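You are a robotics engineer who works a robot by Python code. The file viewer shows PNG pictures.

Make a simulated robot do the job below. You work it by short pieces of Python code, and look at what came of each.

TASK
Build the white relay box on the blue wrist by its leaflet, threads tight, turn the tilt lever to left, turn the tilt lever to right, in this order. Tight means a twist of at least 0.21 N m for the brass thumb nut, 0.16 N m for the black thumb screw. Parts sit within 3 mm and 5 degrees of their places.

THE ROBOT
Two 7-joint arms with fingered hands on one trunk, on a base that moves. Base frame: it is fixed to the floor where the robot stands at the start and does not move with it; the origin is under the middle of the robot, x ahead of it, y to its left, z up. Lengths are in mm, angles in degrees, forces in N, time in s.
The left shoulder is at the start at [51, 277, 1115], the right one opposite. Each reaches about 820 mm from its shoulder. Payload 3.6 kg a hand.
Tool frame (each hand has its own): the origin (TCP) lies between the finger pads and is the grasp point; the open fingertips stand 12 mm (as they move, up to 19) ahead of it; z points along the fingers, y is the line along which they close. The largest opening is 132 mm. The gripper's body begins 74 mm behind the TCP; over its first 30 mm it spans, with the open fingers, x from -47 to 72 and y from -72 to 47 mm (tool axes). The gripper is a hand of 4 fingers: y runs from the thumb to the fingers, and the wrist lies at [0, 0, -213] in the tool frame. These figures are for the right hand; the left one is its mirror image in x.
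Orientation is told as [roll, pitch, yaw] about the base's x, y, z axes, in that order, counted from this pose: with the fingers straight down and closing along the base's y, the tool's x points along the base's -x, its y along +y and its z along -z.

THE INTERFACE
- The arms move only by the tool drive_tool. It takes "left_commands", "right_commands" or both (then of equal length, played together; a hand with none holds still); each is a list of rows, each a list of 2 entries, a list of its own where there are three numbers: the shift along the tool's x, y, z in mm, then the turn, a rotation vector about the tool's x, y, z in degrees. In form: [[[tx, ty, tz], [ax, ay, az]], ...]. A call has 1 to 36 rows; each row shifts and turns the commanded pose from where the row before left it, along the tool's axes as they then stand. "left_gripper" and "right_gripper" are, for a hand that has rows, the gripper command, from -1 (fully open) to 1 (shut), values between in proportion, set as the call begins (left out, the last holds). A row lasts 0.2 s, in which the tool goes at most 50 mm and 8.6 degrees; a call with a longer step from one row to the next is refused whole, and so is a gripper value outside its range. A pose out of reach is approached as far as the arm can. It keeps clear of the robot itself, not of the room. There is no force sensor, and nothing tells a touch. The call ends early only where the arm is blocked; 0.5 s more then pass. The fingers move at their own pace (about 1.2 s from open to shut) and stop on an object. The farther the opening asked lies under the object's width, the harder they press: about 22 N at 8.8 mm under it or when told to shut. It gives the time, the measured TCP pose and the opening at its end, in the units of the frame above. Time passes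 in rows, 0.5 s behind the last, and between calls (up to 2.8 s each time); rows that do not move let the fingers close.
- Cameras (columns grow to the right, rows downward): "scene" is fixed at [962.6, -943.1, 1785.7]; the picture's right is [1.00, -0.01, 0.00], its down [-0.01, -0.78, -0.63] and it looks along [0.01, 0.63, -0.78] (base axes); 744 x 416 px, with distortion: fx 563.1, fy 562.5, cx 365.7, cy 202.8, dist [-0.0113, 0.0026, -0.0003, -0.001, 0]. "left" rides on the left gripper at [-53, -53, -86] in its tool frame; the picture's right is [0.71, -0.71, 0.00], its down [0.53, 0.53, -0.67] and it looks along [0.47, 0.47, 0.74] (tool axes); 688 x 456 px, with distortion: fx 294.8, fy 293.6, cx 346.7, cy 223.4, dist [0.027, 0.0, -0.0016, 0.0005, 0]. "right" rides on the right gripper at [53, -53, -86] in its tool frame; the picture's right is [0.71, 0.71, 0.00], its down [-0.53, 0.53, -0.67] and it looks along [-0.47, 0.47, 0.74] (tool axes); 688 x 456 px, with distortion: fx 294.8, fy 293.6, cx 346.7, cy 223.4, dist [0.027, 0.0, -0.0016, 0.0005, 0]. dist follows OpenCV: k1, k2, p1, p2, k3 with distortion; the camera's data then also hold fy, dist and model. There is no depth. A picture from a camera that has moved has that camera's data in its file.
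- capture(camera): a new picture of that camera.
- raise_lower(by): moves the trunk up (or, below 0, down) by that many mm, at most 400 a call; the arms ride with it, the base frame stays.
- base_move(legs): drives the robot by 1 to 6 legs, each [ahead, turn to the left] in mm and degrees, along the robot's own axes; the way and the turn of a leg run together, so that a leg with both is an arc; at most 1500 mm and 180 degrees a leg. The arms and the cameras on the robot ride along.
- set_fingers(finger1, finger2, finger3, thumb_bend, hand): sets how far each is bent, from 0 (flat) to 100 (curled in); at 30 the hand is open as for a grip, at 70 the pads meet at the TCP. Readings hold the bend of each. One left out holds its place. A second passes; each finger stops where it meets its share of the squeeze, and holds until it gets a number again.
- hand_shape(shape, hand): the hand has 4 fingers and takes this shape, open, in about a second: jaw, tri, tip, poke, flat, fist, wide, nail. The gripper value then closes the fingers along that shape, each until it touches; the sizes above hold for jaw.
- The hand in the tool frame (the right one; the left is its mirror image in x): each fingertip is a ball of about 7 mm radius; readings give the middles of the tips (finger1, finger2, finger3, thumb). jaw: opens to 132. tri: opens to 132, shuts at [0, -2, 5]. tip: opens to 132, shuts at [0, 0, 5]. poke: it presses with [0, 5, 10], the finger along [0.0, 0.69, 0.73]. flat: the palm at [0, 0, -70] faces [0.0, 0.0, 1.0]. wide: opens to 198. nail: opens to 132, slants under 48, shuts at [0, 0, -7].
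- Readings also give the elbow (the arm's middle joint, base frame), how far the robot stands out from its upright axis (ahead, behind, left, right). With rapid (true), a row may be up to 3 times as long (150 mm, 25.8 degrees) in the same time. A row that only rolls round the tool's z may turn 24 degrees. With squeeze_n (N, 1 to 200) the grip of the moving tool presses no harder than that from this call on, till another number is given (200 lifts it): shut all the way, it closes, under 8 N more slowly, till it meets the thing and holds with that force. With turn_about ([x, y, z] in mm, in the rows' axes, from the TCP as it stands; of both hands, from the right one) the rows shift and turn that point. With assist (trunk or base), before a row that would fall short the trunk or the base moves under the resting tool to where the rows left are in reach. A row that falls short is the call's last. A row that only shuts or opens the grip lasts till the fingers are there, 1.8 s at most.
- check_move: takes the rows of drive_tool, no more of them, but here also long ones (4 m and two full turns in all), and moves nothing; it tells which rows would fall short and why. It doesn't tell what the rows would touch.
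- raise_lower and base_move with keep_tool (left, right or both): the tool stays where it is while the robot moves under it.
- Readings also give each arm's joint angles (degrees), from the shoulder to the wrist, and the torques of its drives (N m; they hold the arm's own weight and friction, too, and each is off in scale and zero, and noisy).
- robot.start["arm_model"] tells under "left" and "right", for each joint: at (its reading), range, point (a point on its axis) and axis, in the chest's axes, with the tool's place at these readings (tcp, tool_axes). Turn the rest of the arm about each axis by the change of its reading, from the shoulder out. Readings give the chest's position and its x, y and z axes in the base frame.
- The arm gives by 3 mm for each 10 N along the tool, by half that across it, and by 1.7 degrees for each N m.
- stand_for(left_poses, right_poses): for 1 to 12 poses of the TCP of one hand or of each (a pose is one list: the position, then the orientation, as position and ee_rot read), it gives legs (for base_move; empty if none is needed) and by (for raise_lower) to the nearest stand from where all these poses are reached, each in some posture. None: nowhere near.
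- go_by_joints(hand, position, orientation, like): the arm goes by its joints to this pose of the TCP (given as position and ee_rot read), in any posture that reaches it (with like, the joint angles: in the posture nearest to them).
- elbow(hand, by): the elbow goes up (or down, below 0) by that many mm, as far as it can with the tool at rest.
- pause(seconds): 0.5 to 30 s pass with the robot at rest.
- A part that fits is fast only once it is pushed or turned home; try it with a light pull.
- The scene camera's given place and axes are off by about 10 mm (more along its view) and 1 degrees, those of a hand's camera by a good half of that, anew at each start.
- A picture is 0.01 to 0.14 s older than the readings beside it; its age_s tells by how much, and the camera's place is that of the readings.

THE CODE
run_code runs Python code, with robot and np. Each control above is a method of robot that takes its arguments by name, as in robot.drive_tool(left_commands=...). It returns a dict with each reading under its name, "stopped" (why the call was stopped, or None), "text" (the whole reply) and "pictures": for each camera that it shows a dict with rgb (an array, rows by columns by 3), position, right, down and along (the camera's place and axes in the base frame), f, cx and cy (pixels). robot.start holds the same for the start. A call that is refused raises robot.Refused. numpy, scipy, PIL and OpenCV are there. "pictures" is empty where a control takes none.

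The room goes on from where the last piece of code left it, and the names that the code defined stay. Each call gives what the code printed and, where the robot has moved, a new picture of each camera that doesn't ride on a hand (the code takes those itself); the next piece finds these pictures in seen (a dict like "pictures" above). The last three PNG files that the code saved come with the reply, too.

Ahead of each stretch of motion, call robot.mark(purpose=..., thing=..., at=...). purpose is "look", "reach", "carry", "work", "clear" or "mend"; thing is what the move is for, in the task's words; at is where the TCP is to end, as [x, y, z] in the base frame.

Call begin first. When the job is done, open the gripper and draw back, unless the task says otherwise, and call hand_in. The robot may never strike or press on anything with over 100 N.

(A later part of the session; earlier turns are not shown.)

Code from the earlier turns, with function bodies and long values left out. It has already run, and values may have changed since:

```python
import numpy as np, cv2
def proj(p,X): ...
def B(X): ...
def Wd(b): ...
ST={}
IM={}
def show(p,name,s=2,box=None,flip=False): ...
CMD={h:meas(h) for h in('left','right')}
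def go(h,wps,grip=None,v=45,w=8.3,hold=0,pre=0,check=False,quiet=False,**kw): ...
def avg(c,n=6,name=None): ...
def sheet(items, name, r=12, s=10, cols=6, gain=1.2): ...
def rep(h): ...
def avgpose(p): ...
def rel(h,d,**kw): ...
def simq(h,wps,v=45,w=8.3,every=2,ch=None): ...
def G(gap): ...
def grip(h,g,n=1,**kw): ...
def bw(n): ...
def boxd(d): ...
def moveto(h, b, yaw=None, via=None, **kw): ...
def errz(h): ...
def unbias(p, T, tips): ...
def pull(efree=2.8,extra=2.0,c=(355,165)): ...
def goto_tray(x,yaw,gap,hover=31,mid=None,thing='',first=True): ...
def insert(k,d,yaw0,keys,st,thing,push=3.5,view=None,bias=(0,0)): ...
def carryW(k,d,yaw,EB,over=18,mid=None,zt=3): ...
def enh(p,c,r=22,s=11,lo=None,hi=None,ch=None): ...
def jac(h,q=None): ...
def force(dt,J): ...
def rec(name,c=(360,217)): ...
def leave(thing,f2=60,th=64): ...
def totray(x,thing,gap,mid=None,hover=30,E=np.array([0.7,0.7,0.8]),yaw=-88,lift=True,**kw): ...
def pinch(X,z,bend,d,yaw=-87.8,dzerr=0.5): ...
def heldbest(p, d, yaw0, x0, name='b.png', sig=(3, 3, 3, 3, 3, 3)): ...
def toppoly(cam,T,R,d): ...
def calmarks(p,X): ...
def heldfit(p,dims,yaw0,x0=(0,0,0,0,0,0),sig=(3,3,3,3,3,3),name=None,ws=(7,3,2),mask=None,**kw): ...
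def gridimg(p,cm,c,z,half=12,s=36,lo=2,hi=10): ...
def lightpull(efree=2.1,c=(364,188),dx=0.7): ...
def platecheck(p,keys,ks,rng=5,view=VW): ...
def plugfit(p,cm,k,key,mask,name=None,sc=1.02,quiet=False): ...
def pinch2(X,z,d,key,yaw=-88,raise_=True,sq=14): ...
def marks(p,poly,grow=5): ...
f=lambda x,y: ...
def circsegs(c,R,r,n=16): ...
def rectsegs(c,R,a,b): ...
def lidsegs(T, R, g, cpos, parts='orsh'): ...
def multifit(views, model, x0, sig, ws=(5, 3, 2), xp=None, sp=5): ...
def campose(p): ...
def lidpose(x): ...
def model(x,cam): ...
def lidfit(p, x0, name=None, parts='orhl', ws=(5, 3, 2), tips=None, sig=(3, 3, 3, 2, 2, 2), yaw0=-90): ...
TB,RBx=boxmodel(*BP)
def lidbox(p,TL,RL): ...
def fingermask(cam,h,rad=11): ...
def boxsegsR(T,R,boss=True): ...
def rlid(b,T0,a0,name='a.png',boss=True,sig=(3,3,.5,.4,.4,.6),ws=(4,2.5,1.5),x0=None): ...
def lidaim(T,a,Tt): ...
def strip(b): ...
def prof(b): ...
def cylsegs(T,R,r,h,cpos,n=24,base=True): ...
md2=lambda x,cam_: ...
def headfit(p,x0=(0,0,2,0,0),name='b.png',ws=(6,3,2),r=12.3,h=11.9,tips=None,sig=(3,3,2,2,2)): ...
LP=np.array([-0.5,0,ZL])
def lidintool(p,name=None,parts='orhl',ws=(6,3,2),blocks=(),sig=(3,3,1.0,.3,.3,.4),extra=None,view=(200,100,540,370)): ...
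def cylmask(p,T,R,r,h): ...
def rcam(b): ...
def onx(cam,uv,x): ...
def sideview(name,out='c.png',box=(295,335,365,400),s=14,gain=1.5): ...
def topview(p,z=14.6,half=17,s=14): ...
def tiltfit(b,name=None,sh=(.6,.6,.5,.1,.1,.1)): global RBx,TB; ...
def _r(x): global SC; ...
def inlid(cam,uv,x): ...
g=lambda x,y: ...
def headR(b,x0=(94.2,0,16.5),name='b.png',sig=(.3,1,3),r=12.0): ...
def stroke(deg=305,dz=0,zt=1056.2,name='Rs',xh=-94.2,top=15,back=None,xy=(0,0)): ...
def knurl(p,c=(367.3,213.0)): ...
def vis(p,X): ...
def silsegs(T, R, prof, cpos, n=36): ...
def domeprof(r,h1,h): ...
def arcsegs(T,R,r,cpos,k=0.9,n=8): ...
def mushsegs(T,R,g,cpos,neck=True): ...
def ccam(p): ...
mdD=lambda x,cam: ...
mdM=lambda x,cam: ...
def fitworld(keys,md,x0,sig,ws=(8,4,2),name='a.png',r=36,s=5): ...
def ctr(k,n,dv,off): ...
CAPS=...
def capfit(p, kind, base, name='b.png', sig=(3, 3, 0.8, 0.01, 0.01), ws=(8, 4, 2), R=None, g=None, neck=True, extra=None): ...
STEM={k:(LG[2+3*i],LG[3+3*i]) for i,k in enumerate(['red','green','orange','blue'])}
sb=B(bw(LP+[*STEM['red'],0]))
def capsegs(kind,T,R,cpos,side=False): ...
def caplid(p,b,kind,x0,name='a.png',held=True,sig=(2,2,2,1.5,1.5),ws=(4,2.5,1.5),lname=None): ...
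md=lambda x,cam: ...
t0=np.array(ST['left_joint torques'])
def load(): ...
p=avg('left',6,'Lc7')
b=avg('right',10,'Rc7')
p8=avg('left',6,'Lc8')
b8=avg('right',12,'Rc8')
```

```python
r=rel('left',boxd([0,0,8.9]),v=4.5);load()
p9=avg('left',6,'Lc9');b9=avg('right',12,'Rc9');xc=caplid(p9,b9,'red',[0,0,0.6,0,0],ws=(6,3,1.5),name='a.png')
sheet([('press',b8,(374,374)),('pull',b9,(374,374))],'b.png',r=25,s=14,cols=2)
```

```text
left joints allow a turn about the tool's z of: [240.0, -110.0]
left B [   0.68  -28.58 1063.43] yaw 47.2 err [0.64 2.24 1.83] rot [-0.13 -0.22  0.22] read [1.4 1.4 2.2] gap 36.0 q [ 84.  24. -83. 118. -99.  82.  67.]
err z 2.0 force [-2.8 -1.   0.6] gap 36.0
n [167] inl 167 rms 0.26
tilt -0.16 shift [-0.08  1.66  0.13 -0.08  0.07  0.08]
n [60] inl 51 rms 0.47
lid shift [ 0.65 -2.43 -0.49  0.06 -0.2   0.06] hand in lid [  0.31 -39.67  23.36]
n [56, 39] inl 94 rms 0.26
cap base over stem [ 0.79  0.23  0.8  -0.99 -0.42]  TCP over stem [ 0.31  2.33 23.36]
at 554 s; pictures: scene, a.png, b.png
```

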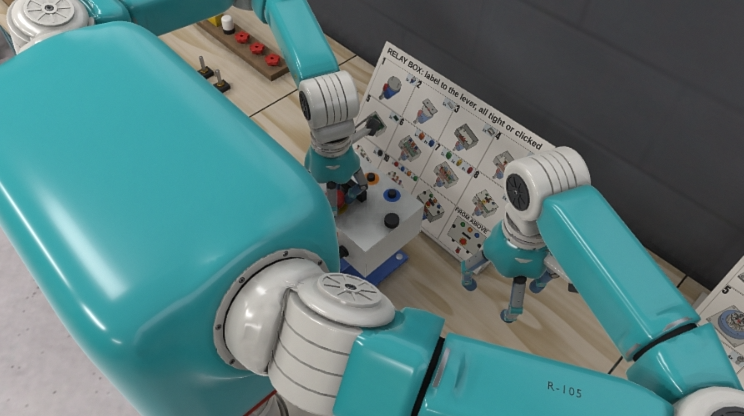

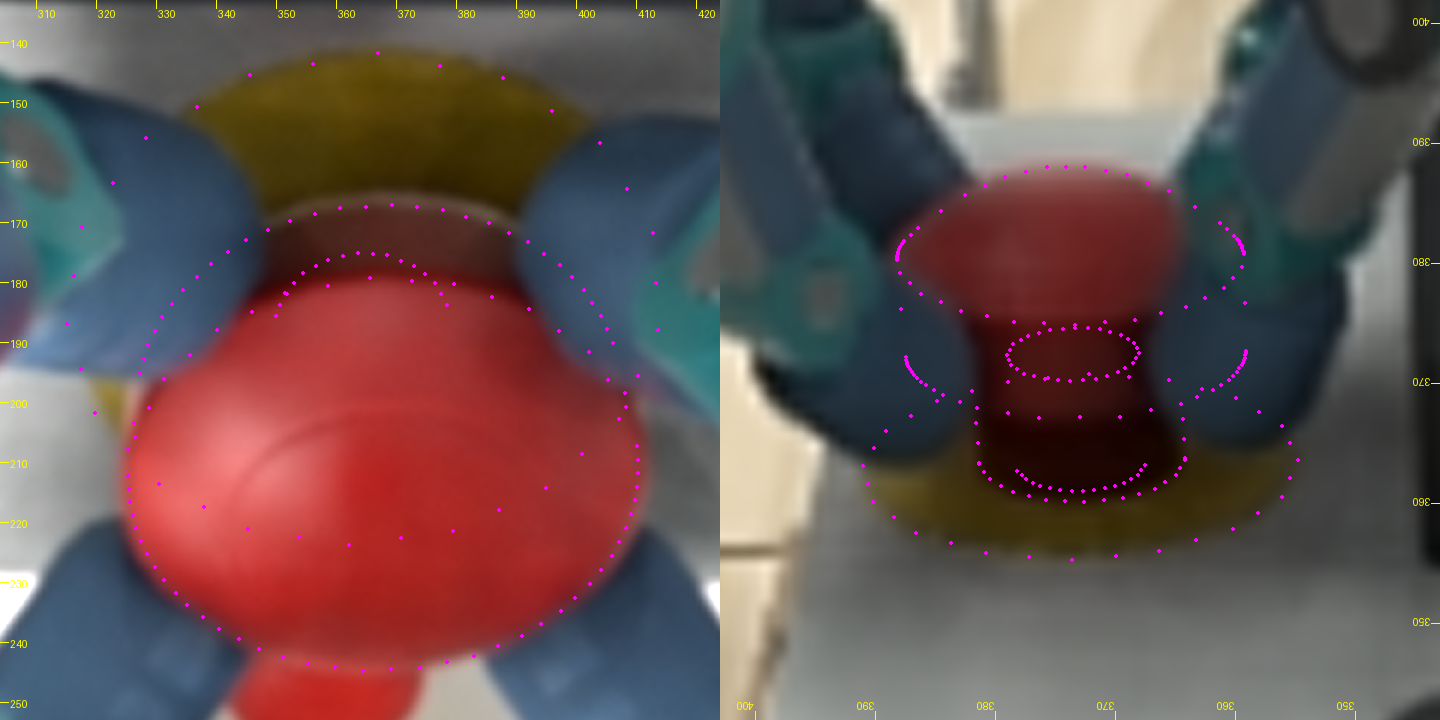

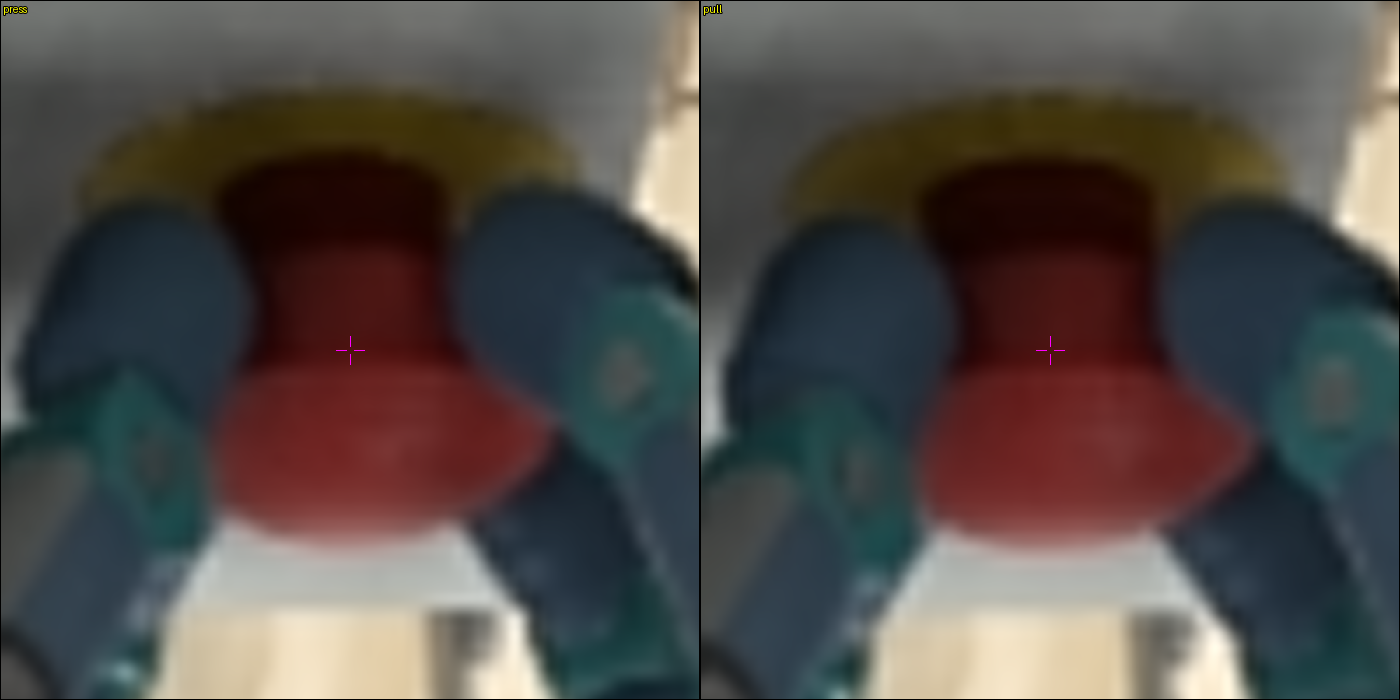

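```python
r=rel('left',boxd([0,0,1.7]),v=1.7);load()
p10=avg('left',6,'Lc10');b10=avg('right',12,'Rc10');xc=caplid(p10,b10,'red',[0.7,0.3,1.2,0,0],ws=(6,3,1.5),name='a.png')
sheet([('press',b8,(374,374)),('free',b9,(374,374)),('pull',b10,(374,374))],'b.png',r=22,s=11,cols=3)
```

```text
left joints allow a turn about the tool's z of: [240.0, -110.0]
left B [   0.7   -28.49 1063.68] yaw 47.2 err [0.66 2.33 0.37] rot [-0.2  -0.16  0.22] read [1.5 1.5 0.7] gap 35.9 q [ 84.  24. -83. 118. -99.  82.  67.]
err z 0.5 force [-2.7 -0.1  7.8] gap 35.9
n [168] inl 167 rms 0.24
tilt -0.20 shift [ 0.08  1.8   0.14 -0.08  0.07  0.06]
n [60] inl 55 rms 0.48
lid shift [ 0.84 -2.32 -0.48  0.06 -0.17  0.01] hand in lid [  0.25 -39.7   23.6 ]
n [57, 39] inl 94 rms 0.31
cap base over stem [ 1.1   0.69  0.74 -0.04 -1.02]  TCP over stem [ 0.25  2.3  23.6 ]
at 554 s; pictures: scene, a.png, b.png
```

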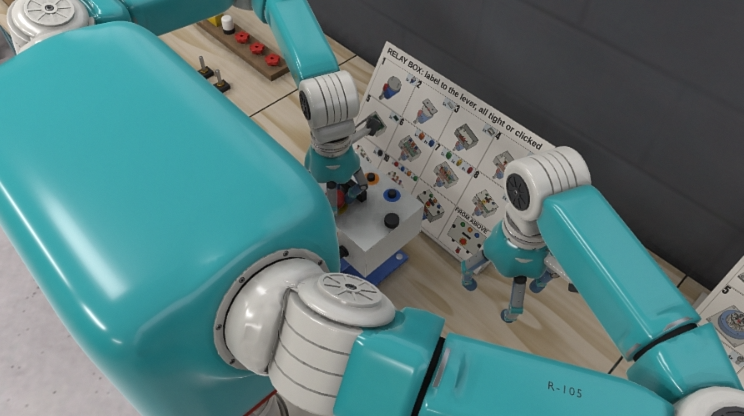

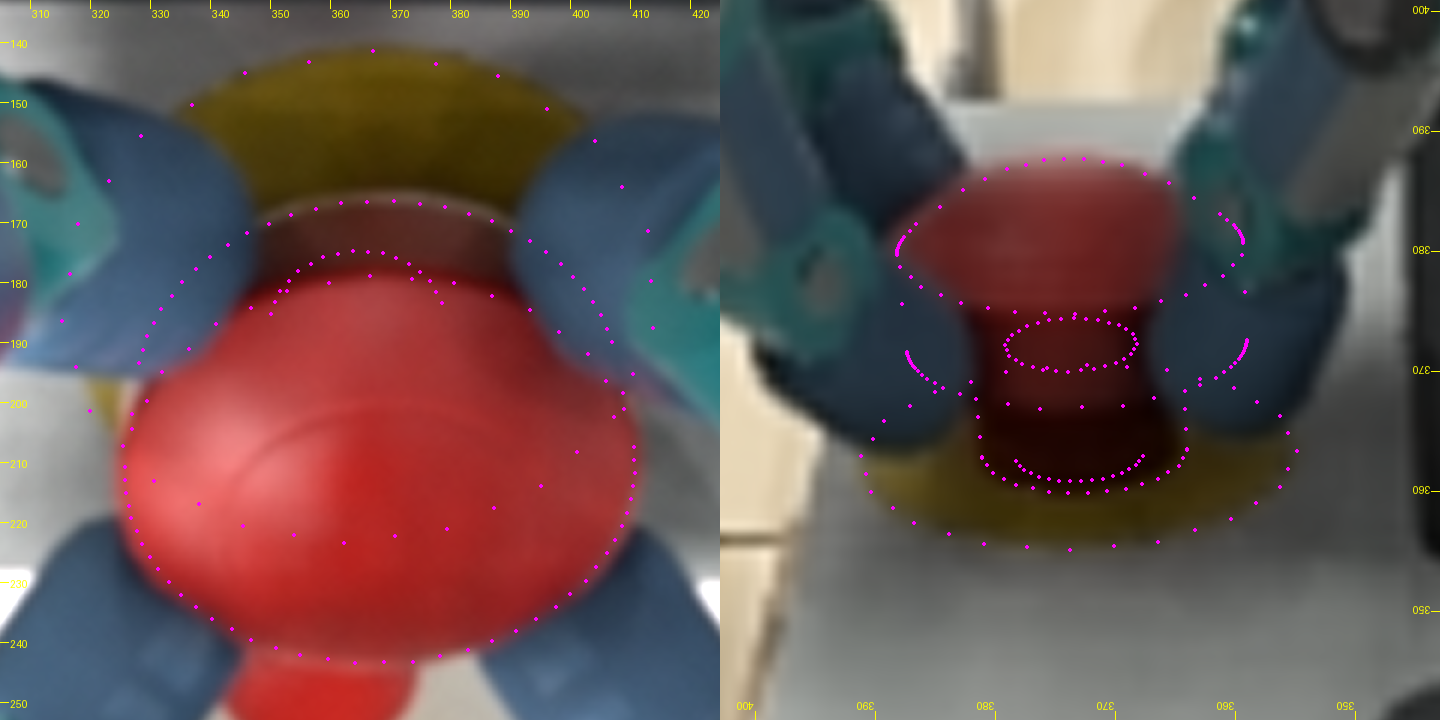

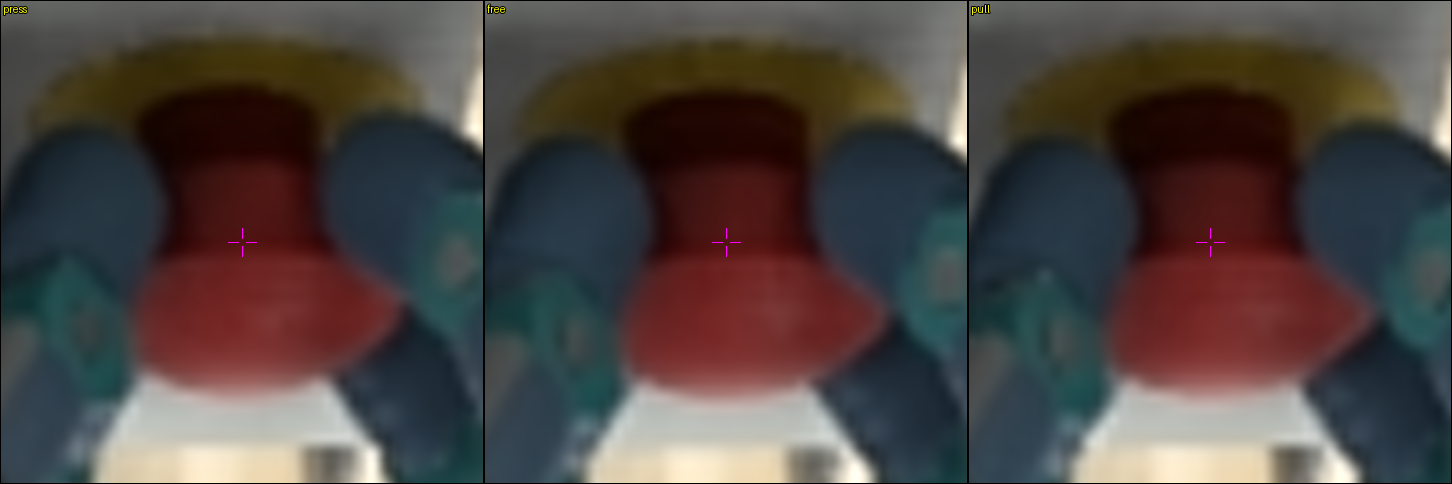

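```python
DONE=['red']
robot.mark(purpose='clear',thing='red mushroom cap',at=[float(v) for v in Wd([-3,-29,1092]).round(0)])
c=B(CMD['left'][0])
r=go('left',[(c+[0,0,8],None,8),(c+[-3,1,30],None)],grip=G(47),pre=1)
b=avg('right',12,'Rc11');sheet([('pull',b10,(374,374)),('after',b,(374,374))],'b.png',r=25,s=14,cols=2)
Wr=[((-130,0,1103),50),((-235,0,1075),55),((-305,-70,975),55),((-333.5,-112,915),55),((-334,-112.5,886),55,30)]
simq('left',Wr);r=go('left',Wr,check=True)
```

```text
left joints allow a turn about the tool's z of: [230.0, -100.0]
left B [  -2.91  -27.15 1095.11] yaw 47.2 err [0.05 2.67 1.8 ] rot [-0.11 -0.22  0.22] read [-0.3  1.8  1.6] gap 46.9 q [ 86.  26. -80. 119. -94.  84.  67.]
1 [ -45.  -20. 1097.] [ 84.  34. -80. 124. -95.  83.  64.] 0.0 [-328.   33. 1346.] 373
3 [-130.    0. 1103.] [ 81.  52. -80. 131. -94.  82.  55.] 0.0 [-416.   -3. 1359.] 395
5 [-200.    0. 1084.] [ 75.  65. -81. 135. -97.  78.  49.] 0.0 [-478.  -51. 1360.] 383
7 [-253.  -17. 1050.] [  68.   75.  -84.  138. -105.   73.   44.] 0.0 [-516.  -96. 1353.] 379
9 [-288.  -52. 1000.] [  59.   79.  -90.  140. -117.   67.   43.] 0.0 [-537. -131. 1337.] 394
11 [-319.  -91.  945.] [  48.   82.  -95.  138. -131.   60.   43.] 0.0 [-550. -161. 1318.] 421
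13 [-334. -112.  886.] [  40.   78.  -98.  131. -141.   54.   45.] 0.0 [-549. -169. 1285.] 439
13 every row is in reach
left fingertips at the last pose, as now bent (base frame): [[630.0, -136.0, 882.0], [604.0, -170.0, 882.0], [637.0, -196.0, 882.0], [663.0, -162.0, 882.0]]
at 556 s; pictures: scene, b.png
```

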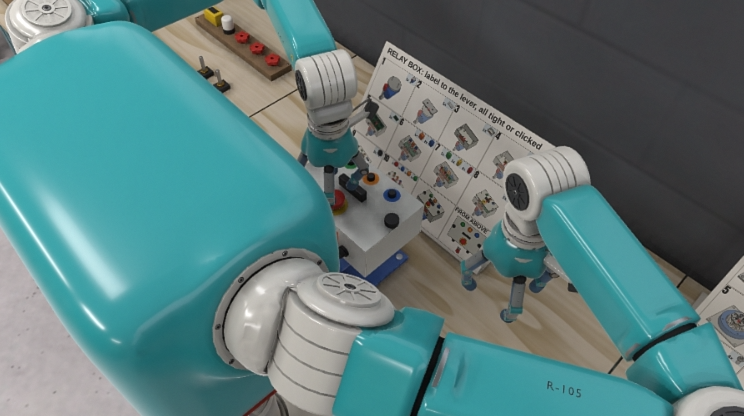

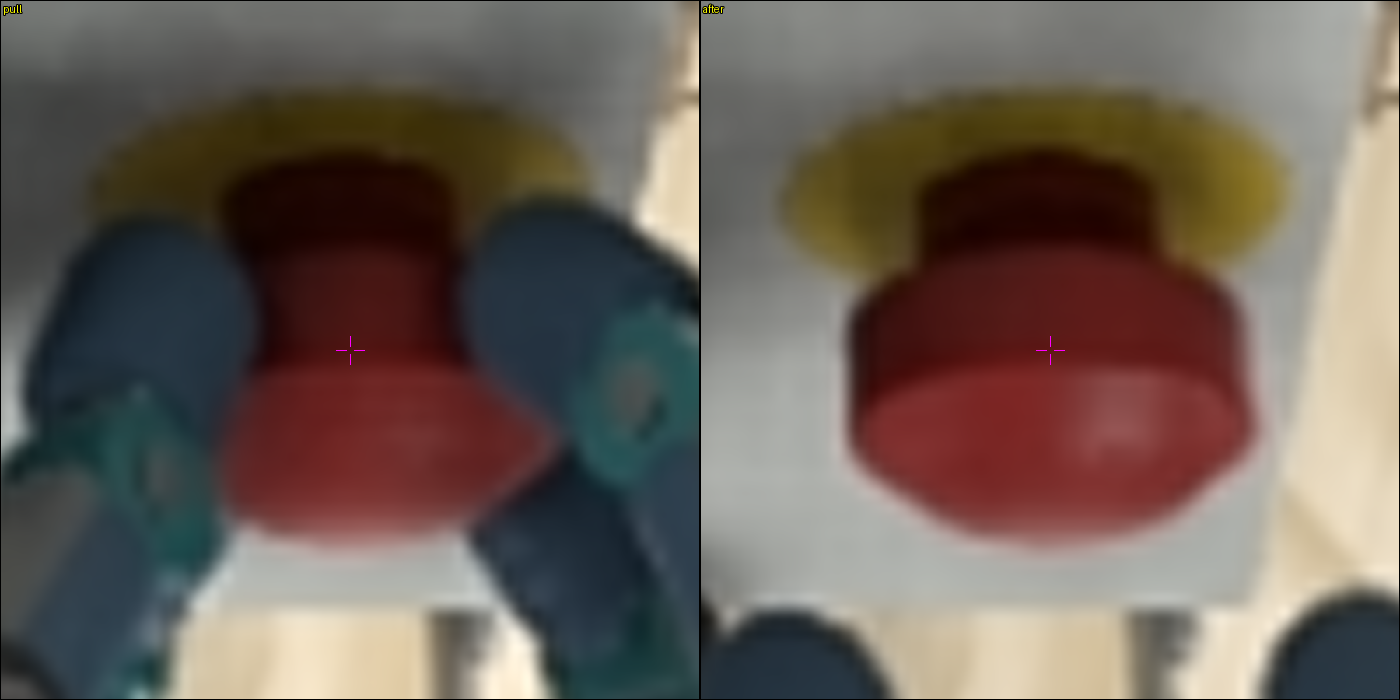

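```python
robot.mark(purpose='reach',thing='blue cap',at=[float(v) for v in Wd([*CAPS['blue'],855]).round(0)])
r=go('left',Wr,grip=G(36))
p=avg('left',6,'Lb1');show(p['rgb']*1.2,'a.png',2)
T,Rr,c=capfit(p,'blue',Wd([*CAPS['blue'],838.8]))
```

```text
left joints allow a turn about the tool's z of: [250.0, -200.0]
left B [-332.78 -110.28  887.1 ] yaw 55.1 err [1.22 2.22 1.1 ] rot [-0.1  -0.12  0.13] read [1.6 1.6 1.5] gap 36.3 q [  41.   78.  -98.  131. -141.   55.   45.]
n [76] inl 63 rms 0.38
cap shift [-0.34  0.64  0.7   0.   -0.  ] in tool [-0.37 -0.95 47.6 ] B [-332.44 -109.36  839.5 ]
b.png px = (305,103) + xy/7
at 559 s; pictures: scene, a.png, b.png
```

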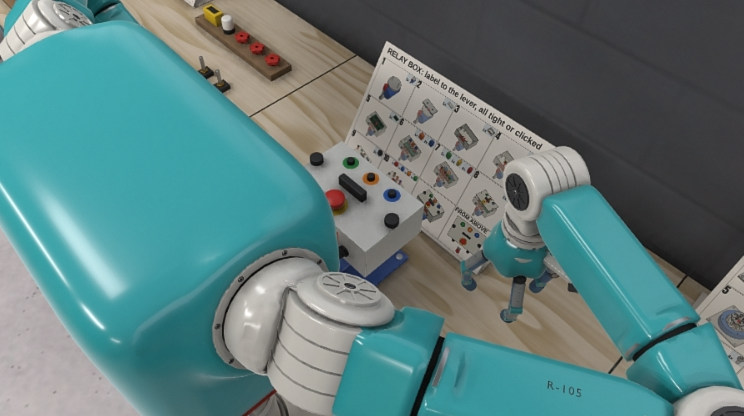

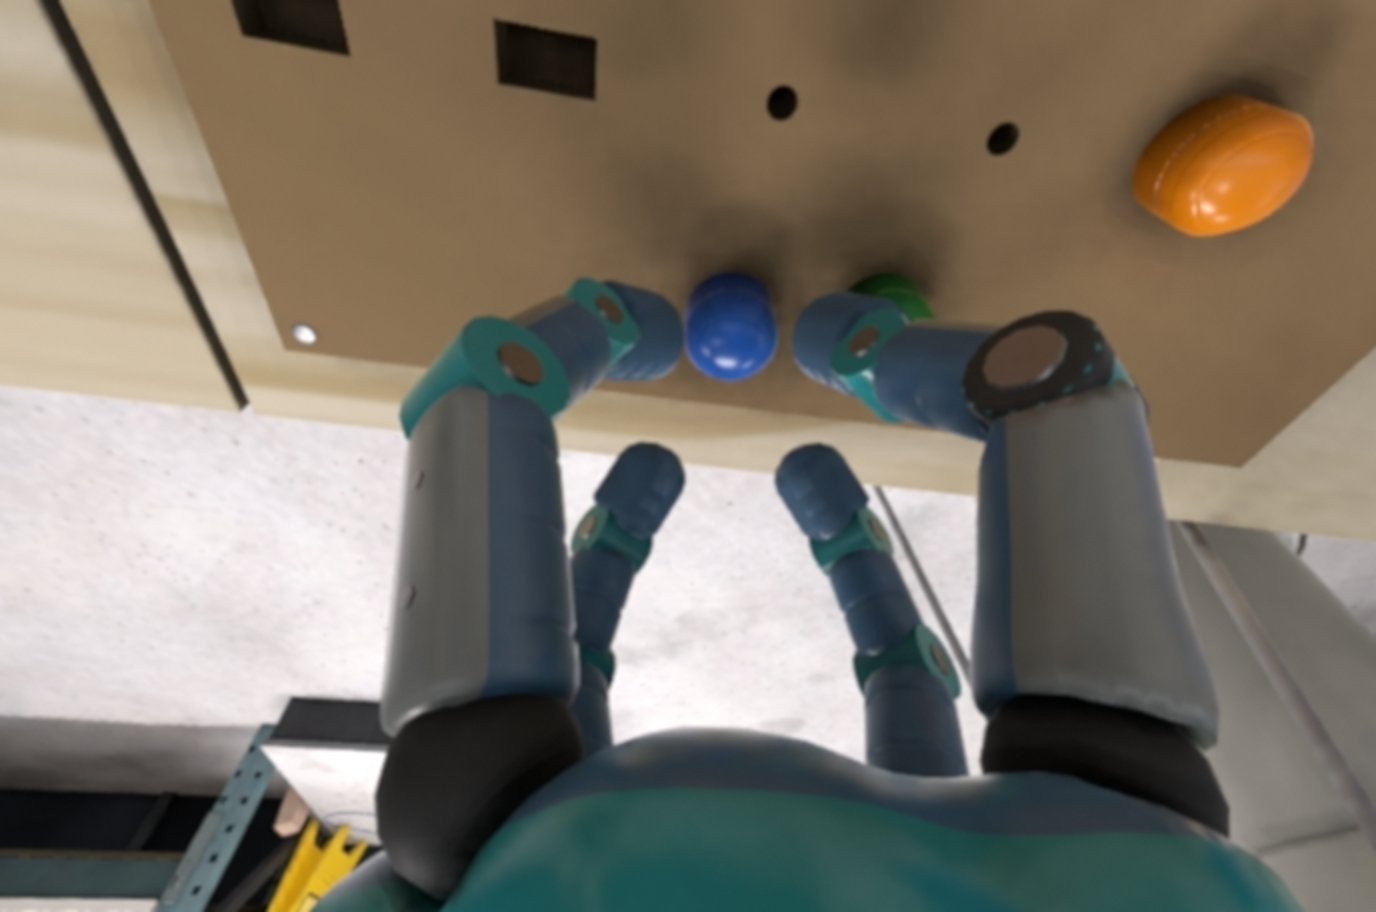

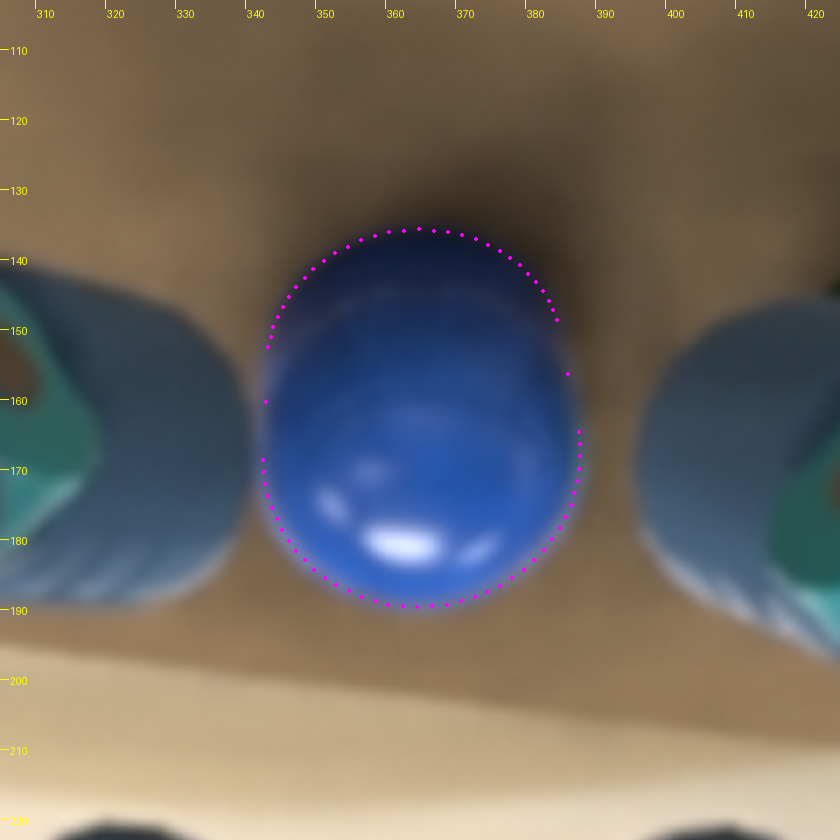

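```python
r=moveto('left',[c[0],c[1]-0.3,854.6],55,via=12,v=22)
p=avg('left',6,'Lb2');T,Rr,c2=capfit(p,'blue',Wd([c[0],c[1],838.8]),ws=(6,3,2))
```

```text
left joints allow a turn about the tool's z of: [260.0, -200.0]
left B [-332.11 -109.98  854.81] yaw 55.1 err [1.55 1.91 1.31] rot [-0.24 -0.19  0.2 ] read [2.4 0.4 1.9] gap 36.3 q [  38.   74.  -97.  126. -143.   53.   45.]
n [75] inl 62 rms 0.42
cap shift [-0.79  0.41  0.88  0.    0.  ] in tool [-1.54 -0.21 15.12] B [-333.23 -108.96  839.68]
b.png px = (305,142) + xy/7
at 560 s; pictures: scene, b.png
```

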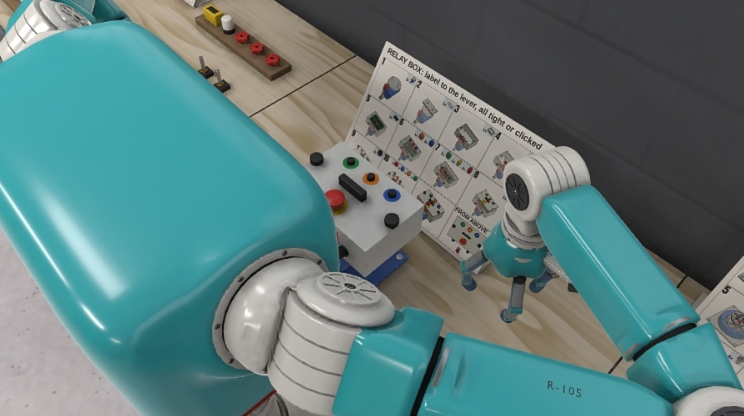

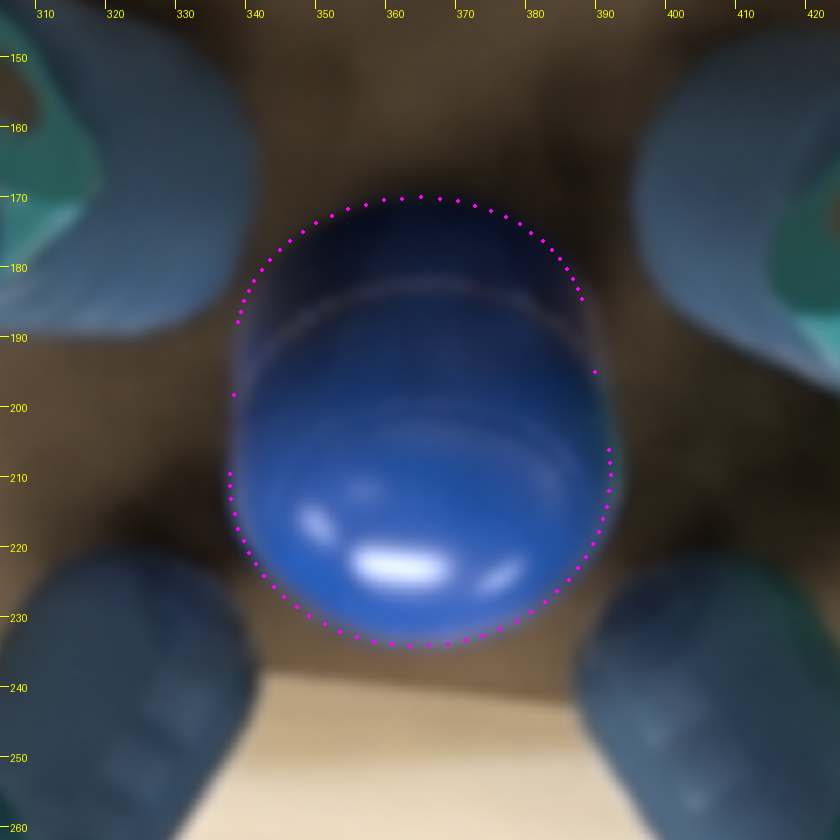

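```python
grip('left',G(14.5),squeeze_n=12);rep('left')
p=avg('left',6,'Lb3');T,Rr,c3=capfit(p,'blue',Wd([c2[0]+0.7,c2[1],839.6]),ws=(6,3,2),sig=(2,2,1,2,2))
```

```text
left t 561.3 gap 23.2 [66.0, 65.0, 65.0, 63.0] [[-15.0, -0.8, 3.6], [-0.3, 16.0, 4.1], [15.8, 0.1, 4.5], [0.3, -14.8, 4.1]]
left B [-332.44 -109.71  854.61] yaw 55.1 err [1.22 2.17 1.12] rot [-0.24 -0.2   0.22] read [0.9 1.4 0.9] gap 23.2 q [  38.   74.  -97.  126. -143.   53.   45.]
n [19] inl 18 rms 0.23
cap shift [ 0.55 -0.51  0.61  0.1   0.38] in tool [ 0.19 -0.48 14.41] B [-331.98 -109.47  840.21]
b.png px = (309,145) + xy/7
at 561 s; pictures: scene, b.png
```

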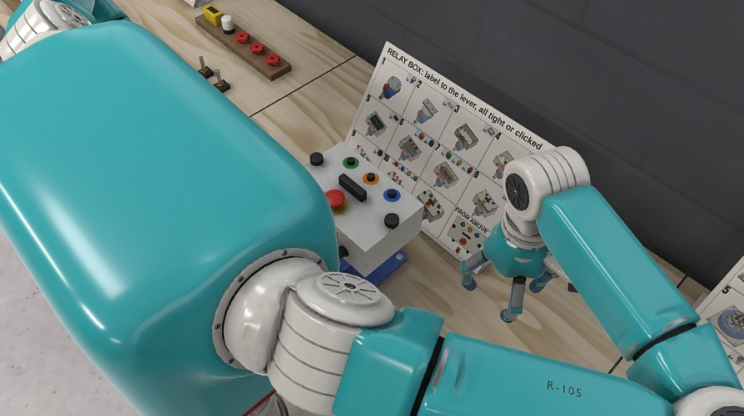

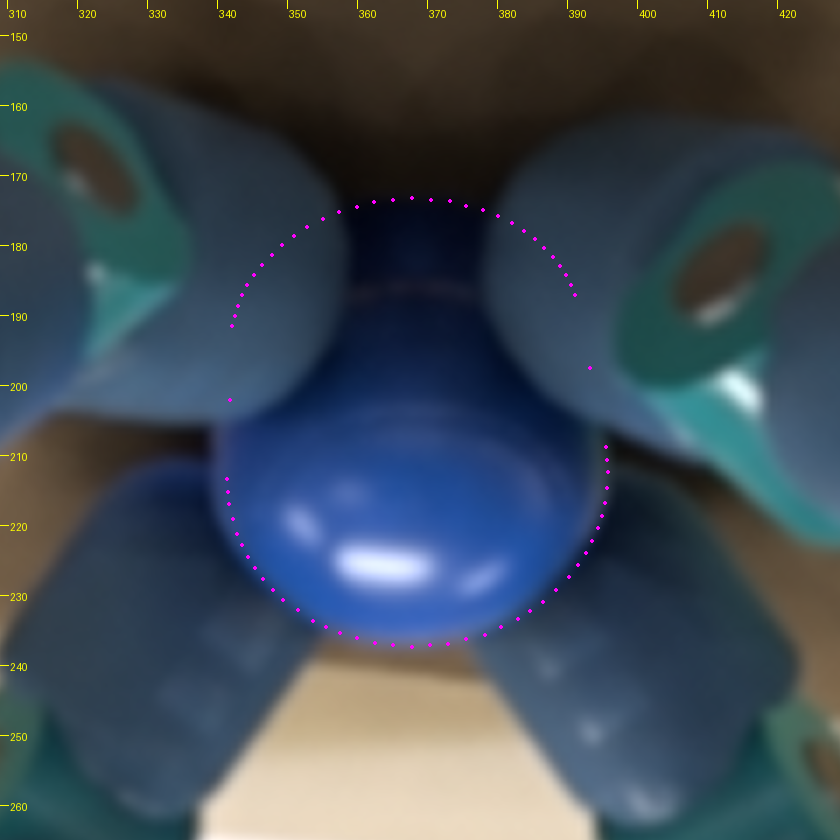

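```python
GD=[11.4,12.5,21.2]
sb=B(bw(LP+[*STEM['blue'],0]));print(sb)
c=B(CMD['left'][0])
Wc=[(c+[0,0,20],55,10),((-330,-108,915),55),((-305,-70,975),53),((-235,0,1075),50),((-130,20,1100),48),((20,52,1096),47),((sb[0]+0.3,sb[1]-1.5,1072.5),47,25)]
robot.mark(purpose='carry',thing='blue cap',at=[float(v) for v in Wd([sb[0],sb[1],1056]).round(0)])
r=go('left',Wc);print(ST['left_fingertips'],ST['left_joint torques'])
p=avg('left',6,'Lb4');show(p['rgb']*1.2,'b.png',2)
b=avg('right',10,'Rb4')
pos,Rt=avgpose(p);x0=RBx.T@(pos+Rt@[-0.3,-0.3,16.5]-bw(LP+[*STEM['blue'],0]))+[-1,0.5,0];print(x0)
xc=caplid(p,b,'blue',[*x0,0,0],ws=(6,3,1.5))
```

```text
[  48.8    59.23 1040.78]
left joints allow a turn about the tool's z of: [220.0, -120.0]
left B [  50.91   59.43 1073.92] yaw 46.9 err [1.81 1.7  1.42] rot [-0.09  0.04 -0.1 ] read [2.1 1.  1.7] gap 23.1 q [ 87.  17. -81.  93. -94.  82.  49.]
[[-15.0, -0.8, 3.6], [0.2, 14.9, 4.3], [15.8, 0.1, 4.5], [0.3, -14.8, 4.1]] [12.26, 3.73, 8.7, 1.07, 0.11, 0.19, -0.1]
[ 1.16  1.02 16.63]
n [128] inl 128 rms 0.33
tilt -0.29 shift [ 0.5   1.92  0.29 -0.05  0.05  0.03]
n [94] inl 87 rms 0.40
lid shift [ 3.56 -1.3  -0.6   0.08 -0.01 -0.02] hand in lid [50.96 45.49 33.57]
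n [20, 14] inl 34 rms 0.27
cap base over stem [-0.73  0.01 15.79  0.18 -0.23]  TCP over stem [-1.04  1.49 33.57]
at 566 s; pictures: scene, b.png, a.png
```

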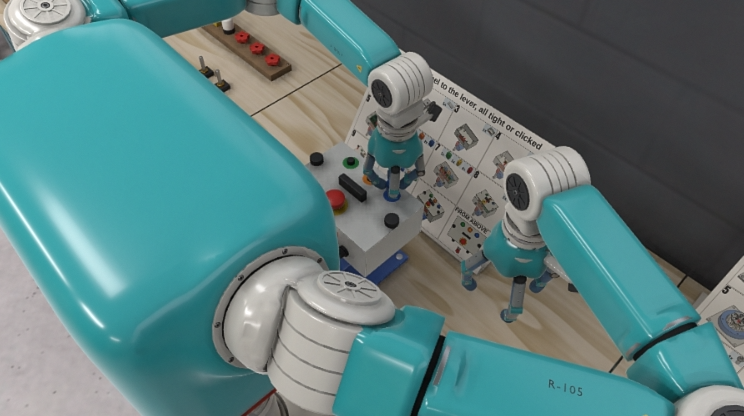

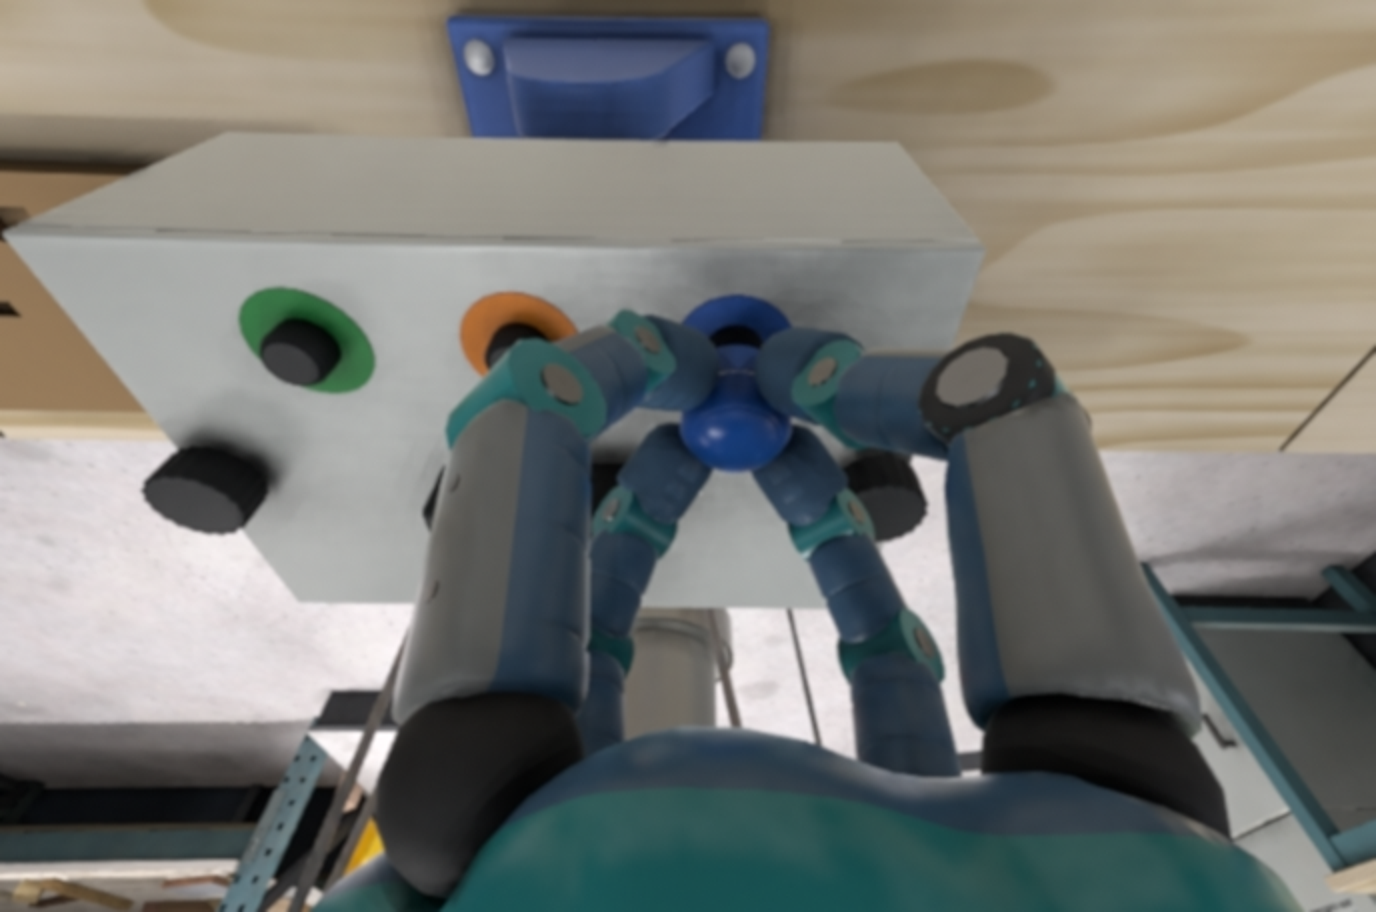

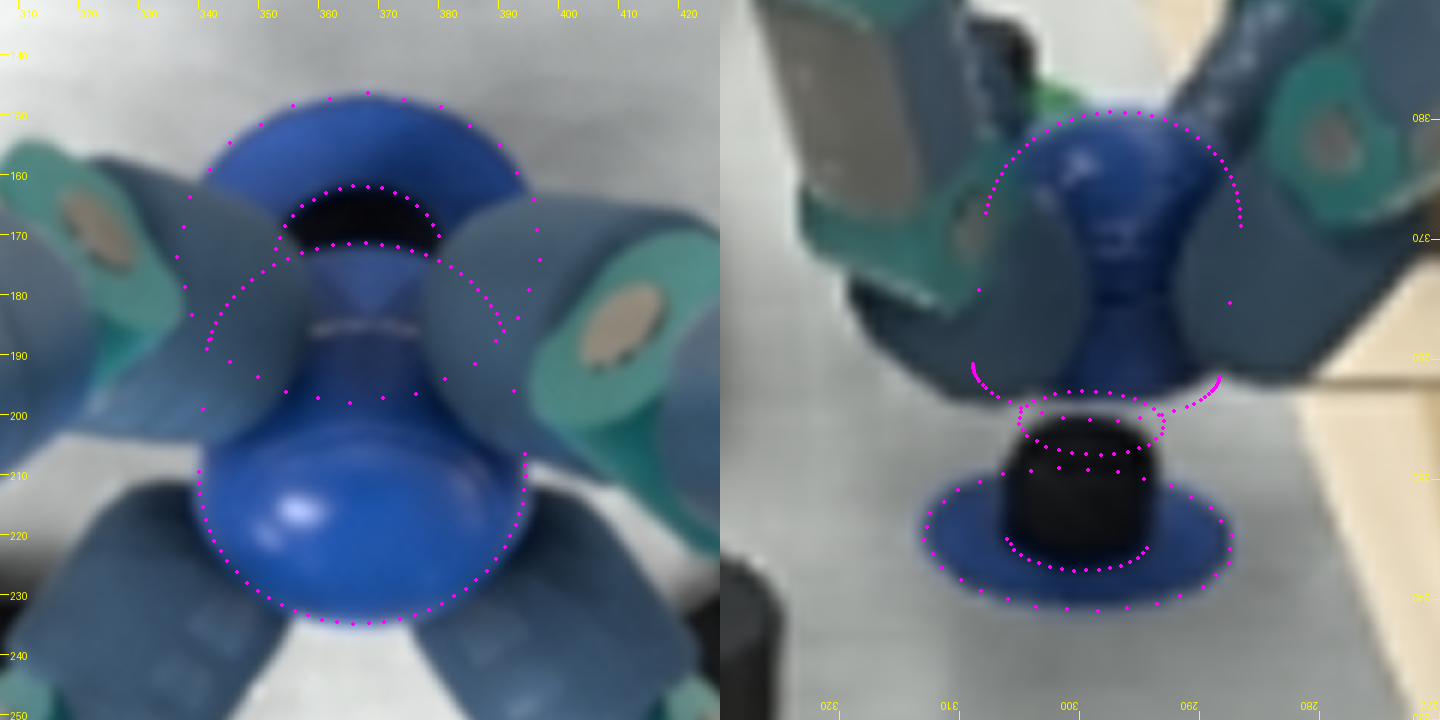

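```python
t0=np.array(ST['left_joint torques']);c=B(CMD['left'][0]);GD=[11.4,12.0,20.2]
r=go('left',[(c+boxd([0.8,-0.2,-7]),None,4),(c+boxd([0.8,-0.2,-12]),None,2)]);load()
p=avg('left',6,'Lb5');b=avg('right',10,'Rb5');xc=caplid(p,b,'blue',[0,0,5,0,0],ws=(5,3,1.5))
```

```text
left joints allow a turn about the tool's z of: [220.0, -120.0]
left B [  49.53   58.13 1062.3 ] yaw 46.9 err [-0.44  0.57  1.8 ] rot [-0.04  0.1  -0.09] read [-0.7  0.1  2.7] gap 23.1 q [ 86.  17. -82.  93. -95.  81.  49.]
err z 2.2 force [ 0.2 -0.1 -2.2] gap 23.1
n [122] inl 122 rms 0.32
tilt -0.23 shift [ 0.54  1.83  0.37 -0.04  0.05  0.05]
n [84] inl 77 rms 0.45
lid shift [ 1.69 -1.63 -0.5   0.09 -0.08 -0.01] hand in lid [51.18 44.54 21.85]
n [20, 18] inl 38 rms 0.25
cap base over stem [-1.01 -0.42  5.3   0.18  0.06]  TCP over stem [-0.82  0.54 21.85]
at 567 s; pictures: scene, a.png
```

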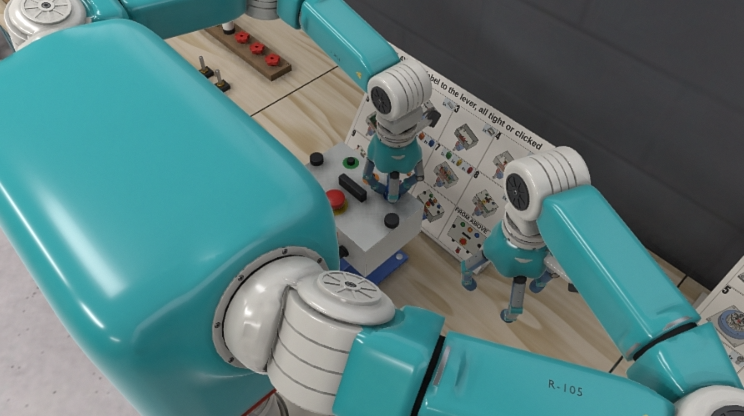

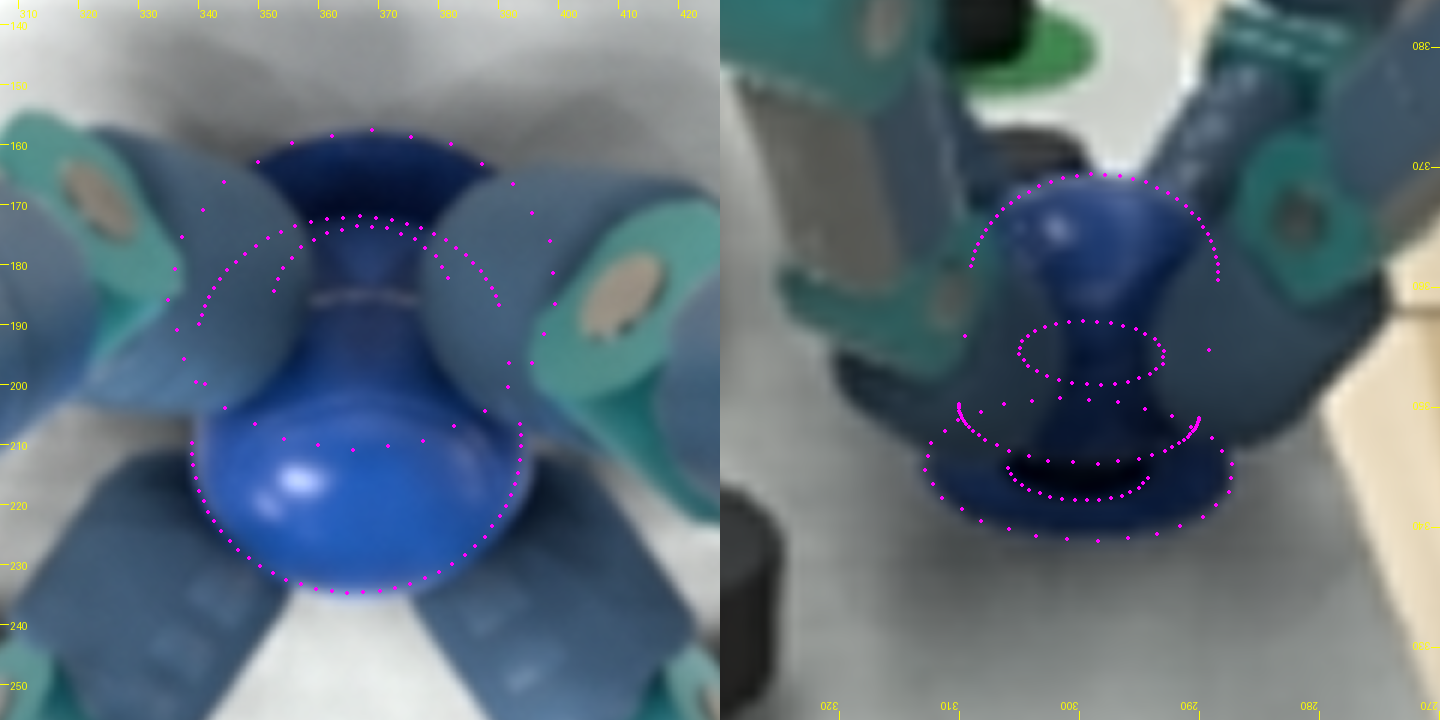

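```python
robot.mark(purpose='work',thing='blue cap',at=[float(v) for v in Wd([sb[0],sb[1],1057]).round(0)])
r=rel('left',boxd([0.4,0.3,-10.0]),v=2.0);load();print(ST['left_fingertips'])
p8=avg('left',6,'Lb6');b8=avg('right',12,'Rb6');xc=caplid(p8,b8,'blue',[0,0,0.8,0,0],ws=(5,3,1.5))
```

```text
left joints allow a turn about the tool's z of: [220.0, -120.0]
left B [  51.46   59.28 1056.92] yaw 46.9 err [1.06 1.4  6.41] rot [-0.05 -0.03 -0.09] read [0.9 1.1 6.8] gap 23.7 q [ 85.  16. -83.  92. -96.  80.  49.]
err z 6.6 force [  0.7   1.4 -12.4] gap 23.7
[[-15.0, -0.8, 3.6], [0.2, 14.9, 4.3], [16.3, -0.2, 3.6], [-0.2, -14.5, 2.7]]
n [118] inl 118 rms 0.33
tilt -0.18 shift [ 0.63  2.02  0.26 -0.06  0.05  0.  ]
n [81] inl 62 rms 0.40
lid shift [ 2.68 -1.23 -0.33  0.04 -0.18 -0.05] hand in lid [52.   45.25 16.28]
n [16, 10] inl 22 rms 0.26
cap base over stem [-0.22 -1.43 -1.13  0.12  0.21]  TCP over stem [ 0.    1.25 16.28]
at 568 s; pictures: scene, a.png
```

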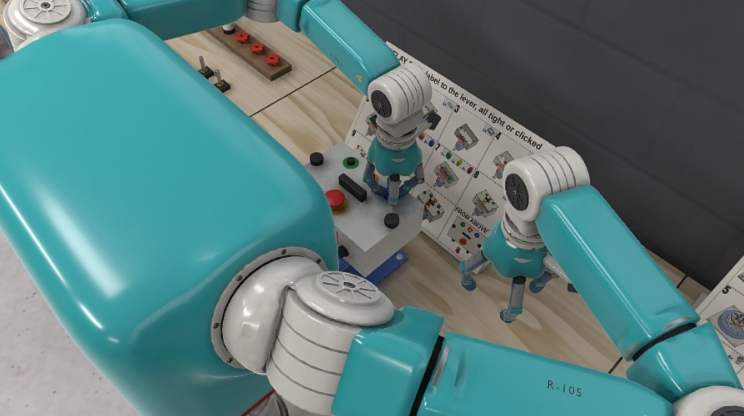

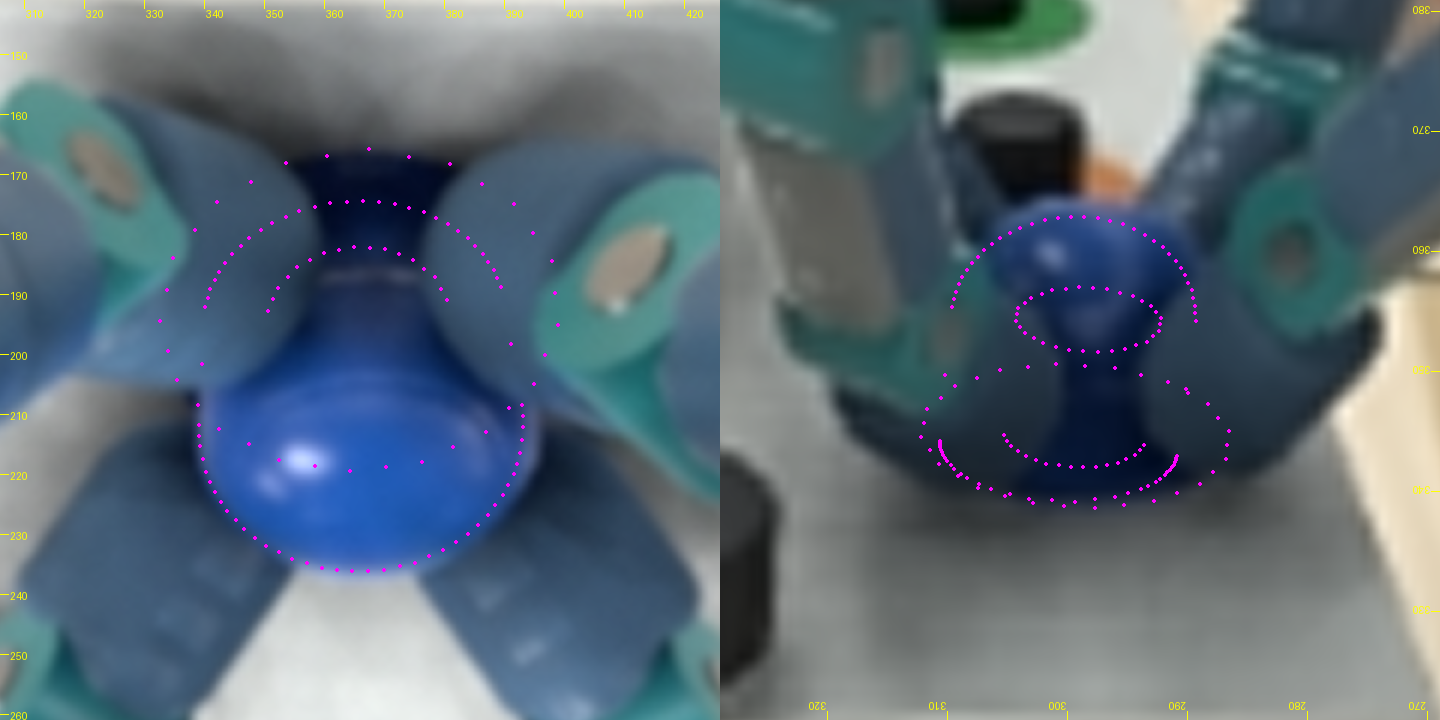

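```python
r=rel('left',boxd([0,0,7.5]),v=3.8);load()
p9=avg('left',6,'Lb7');b9=avg('right',12,'Rb7')
u=proj(tiltfit(b9),bw(LP+[*STEM['blue'],10]))[0]
sheet([('press',b8,u),('pull',b9,u)],'b.png',r=22,s=14,cols=2);sheet([('press',p8,(367,198)),('pull',p9,(367,198))],'a.png',r=45,s=7,cols=2)
```

```text
left joints allow a turn about the tool's z of: [220.0, -120.0]
left B [  50.21   59.42 1058.49] yaw 46.9 err [-0.16  1.55  0.48] rot [-0.18  0.12 -0.07] read [0.3 2.2 0.8] gap 23.7 q [ 85.  16. -83.  92. -95.  80.  49.]
err z 0.6 force [-0.7  2.2  3.5] gap 23.7
n [121] inl 120 rms 0.34
tilt -0.13 shift [ 0.31  1.69  0.35 -0.05  0.07  0.07]
at 569 s; pictures: scene, b.png, a.png
```

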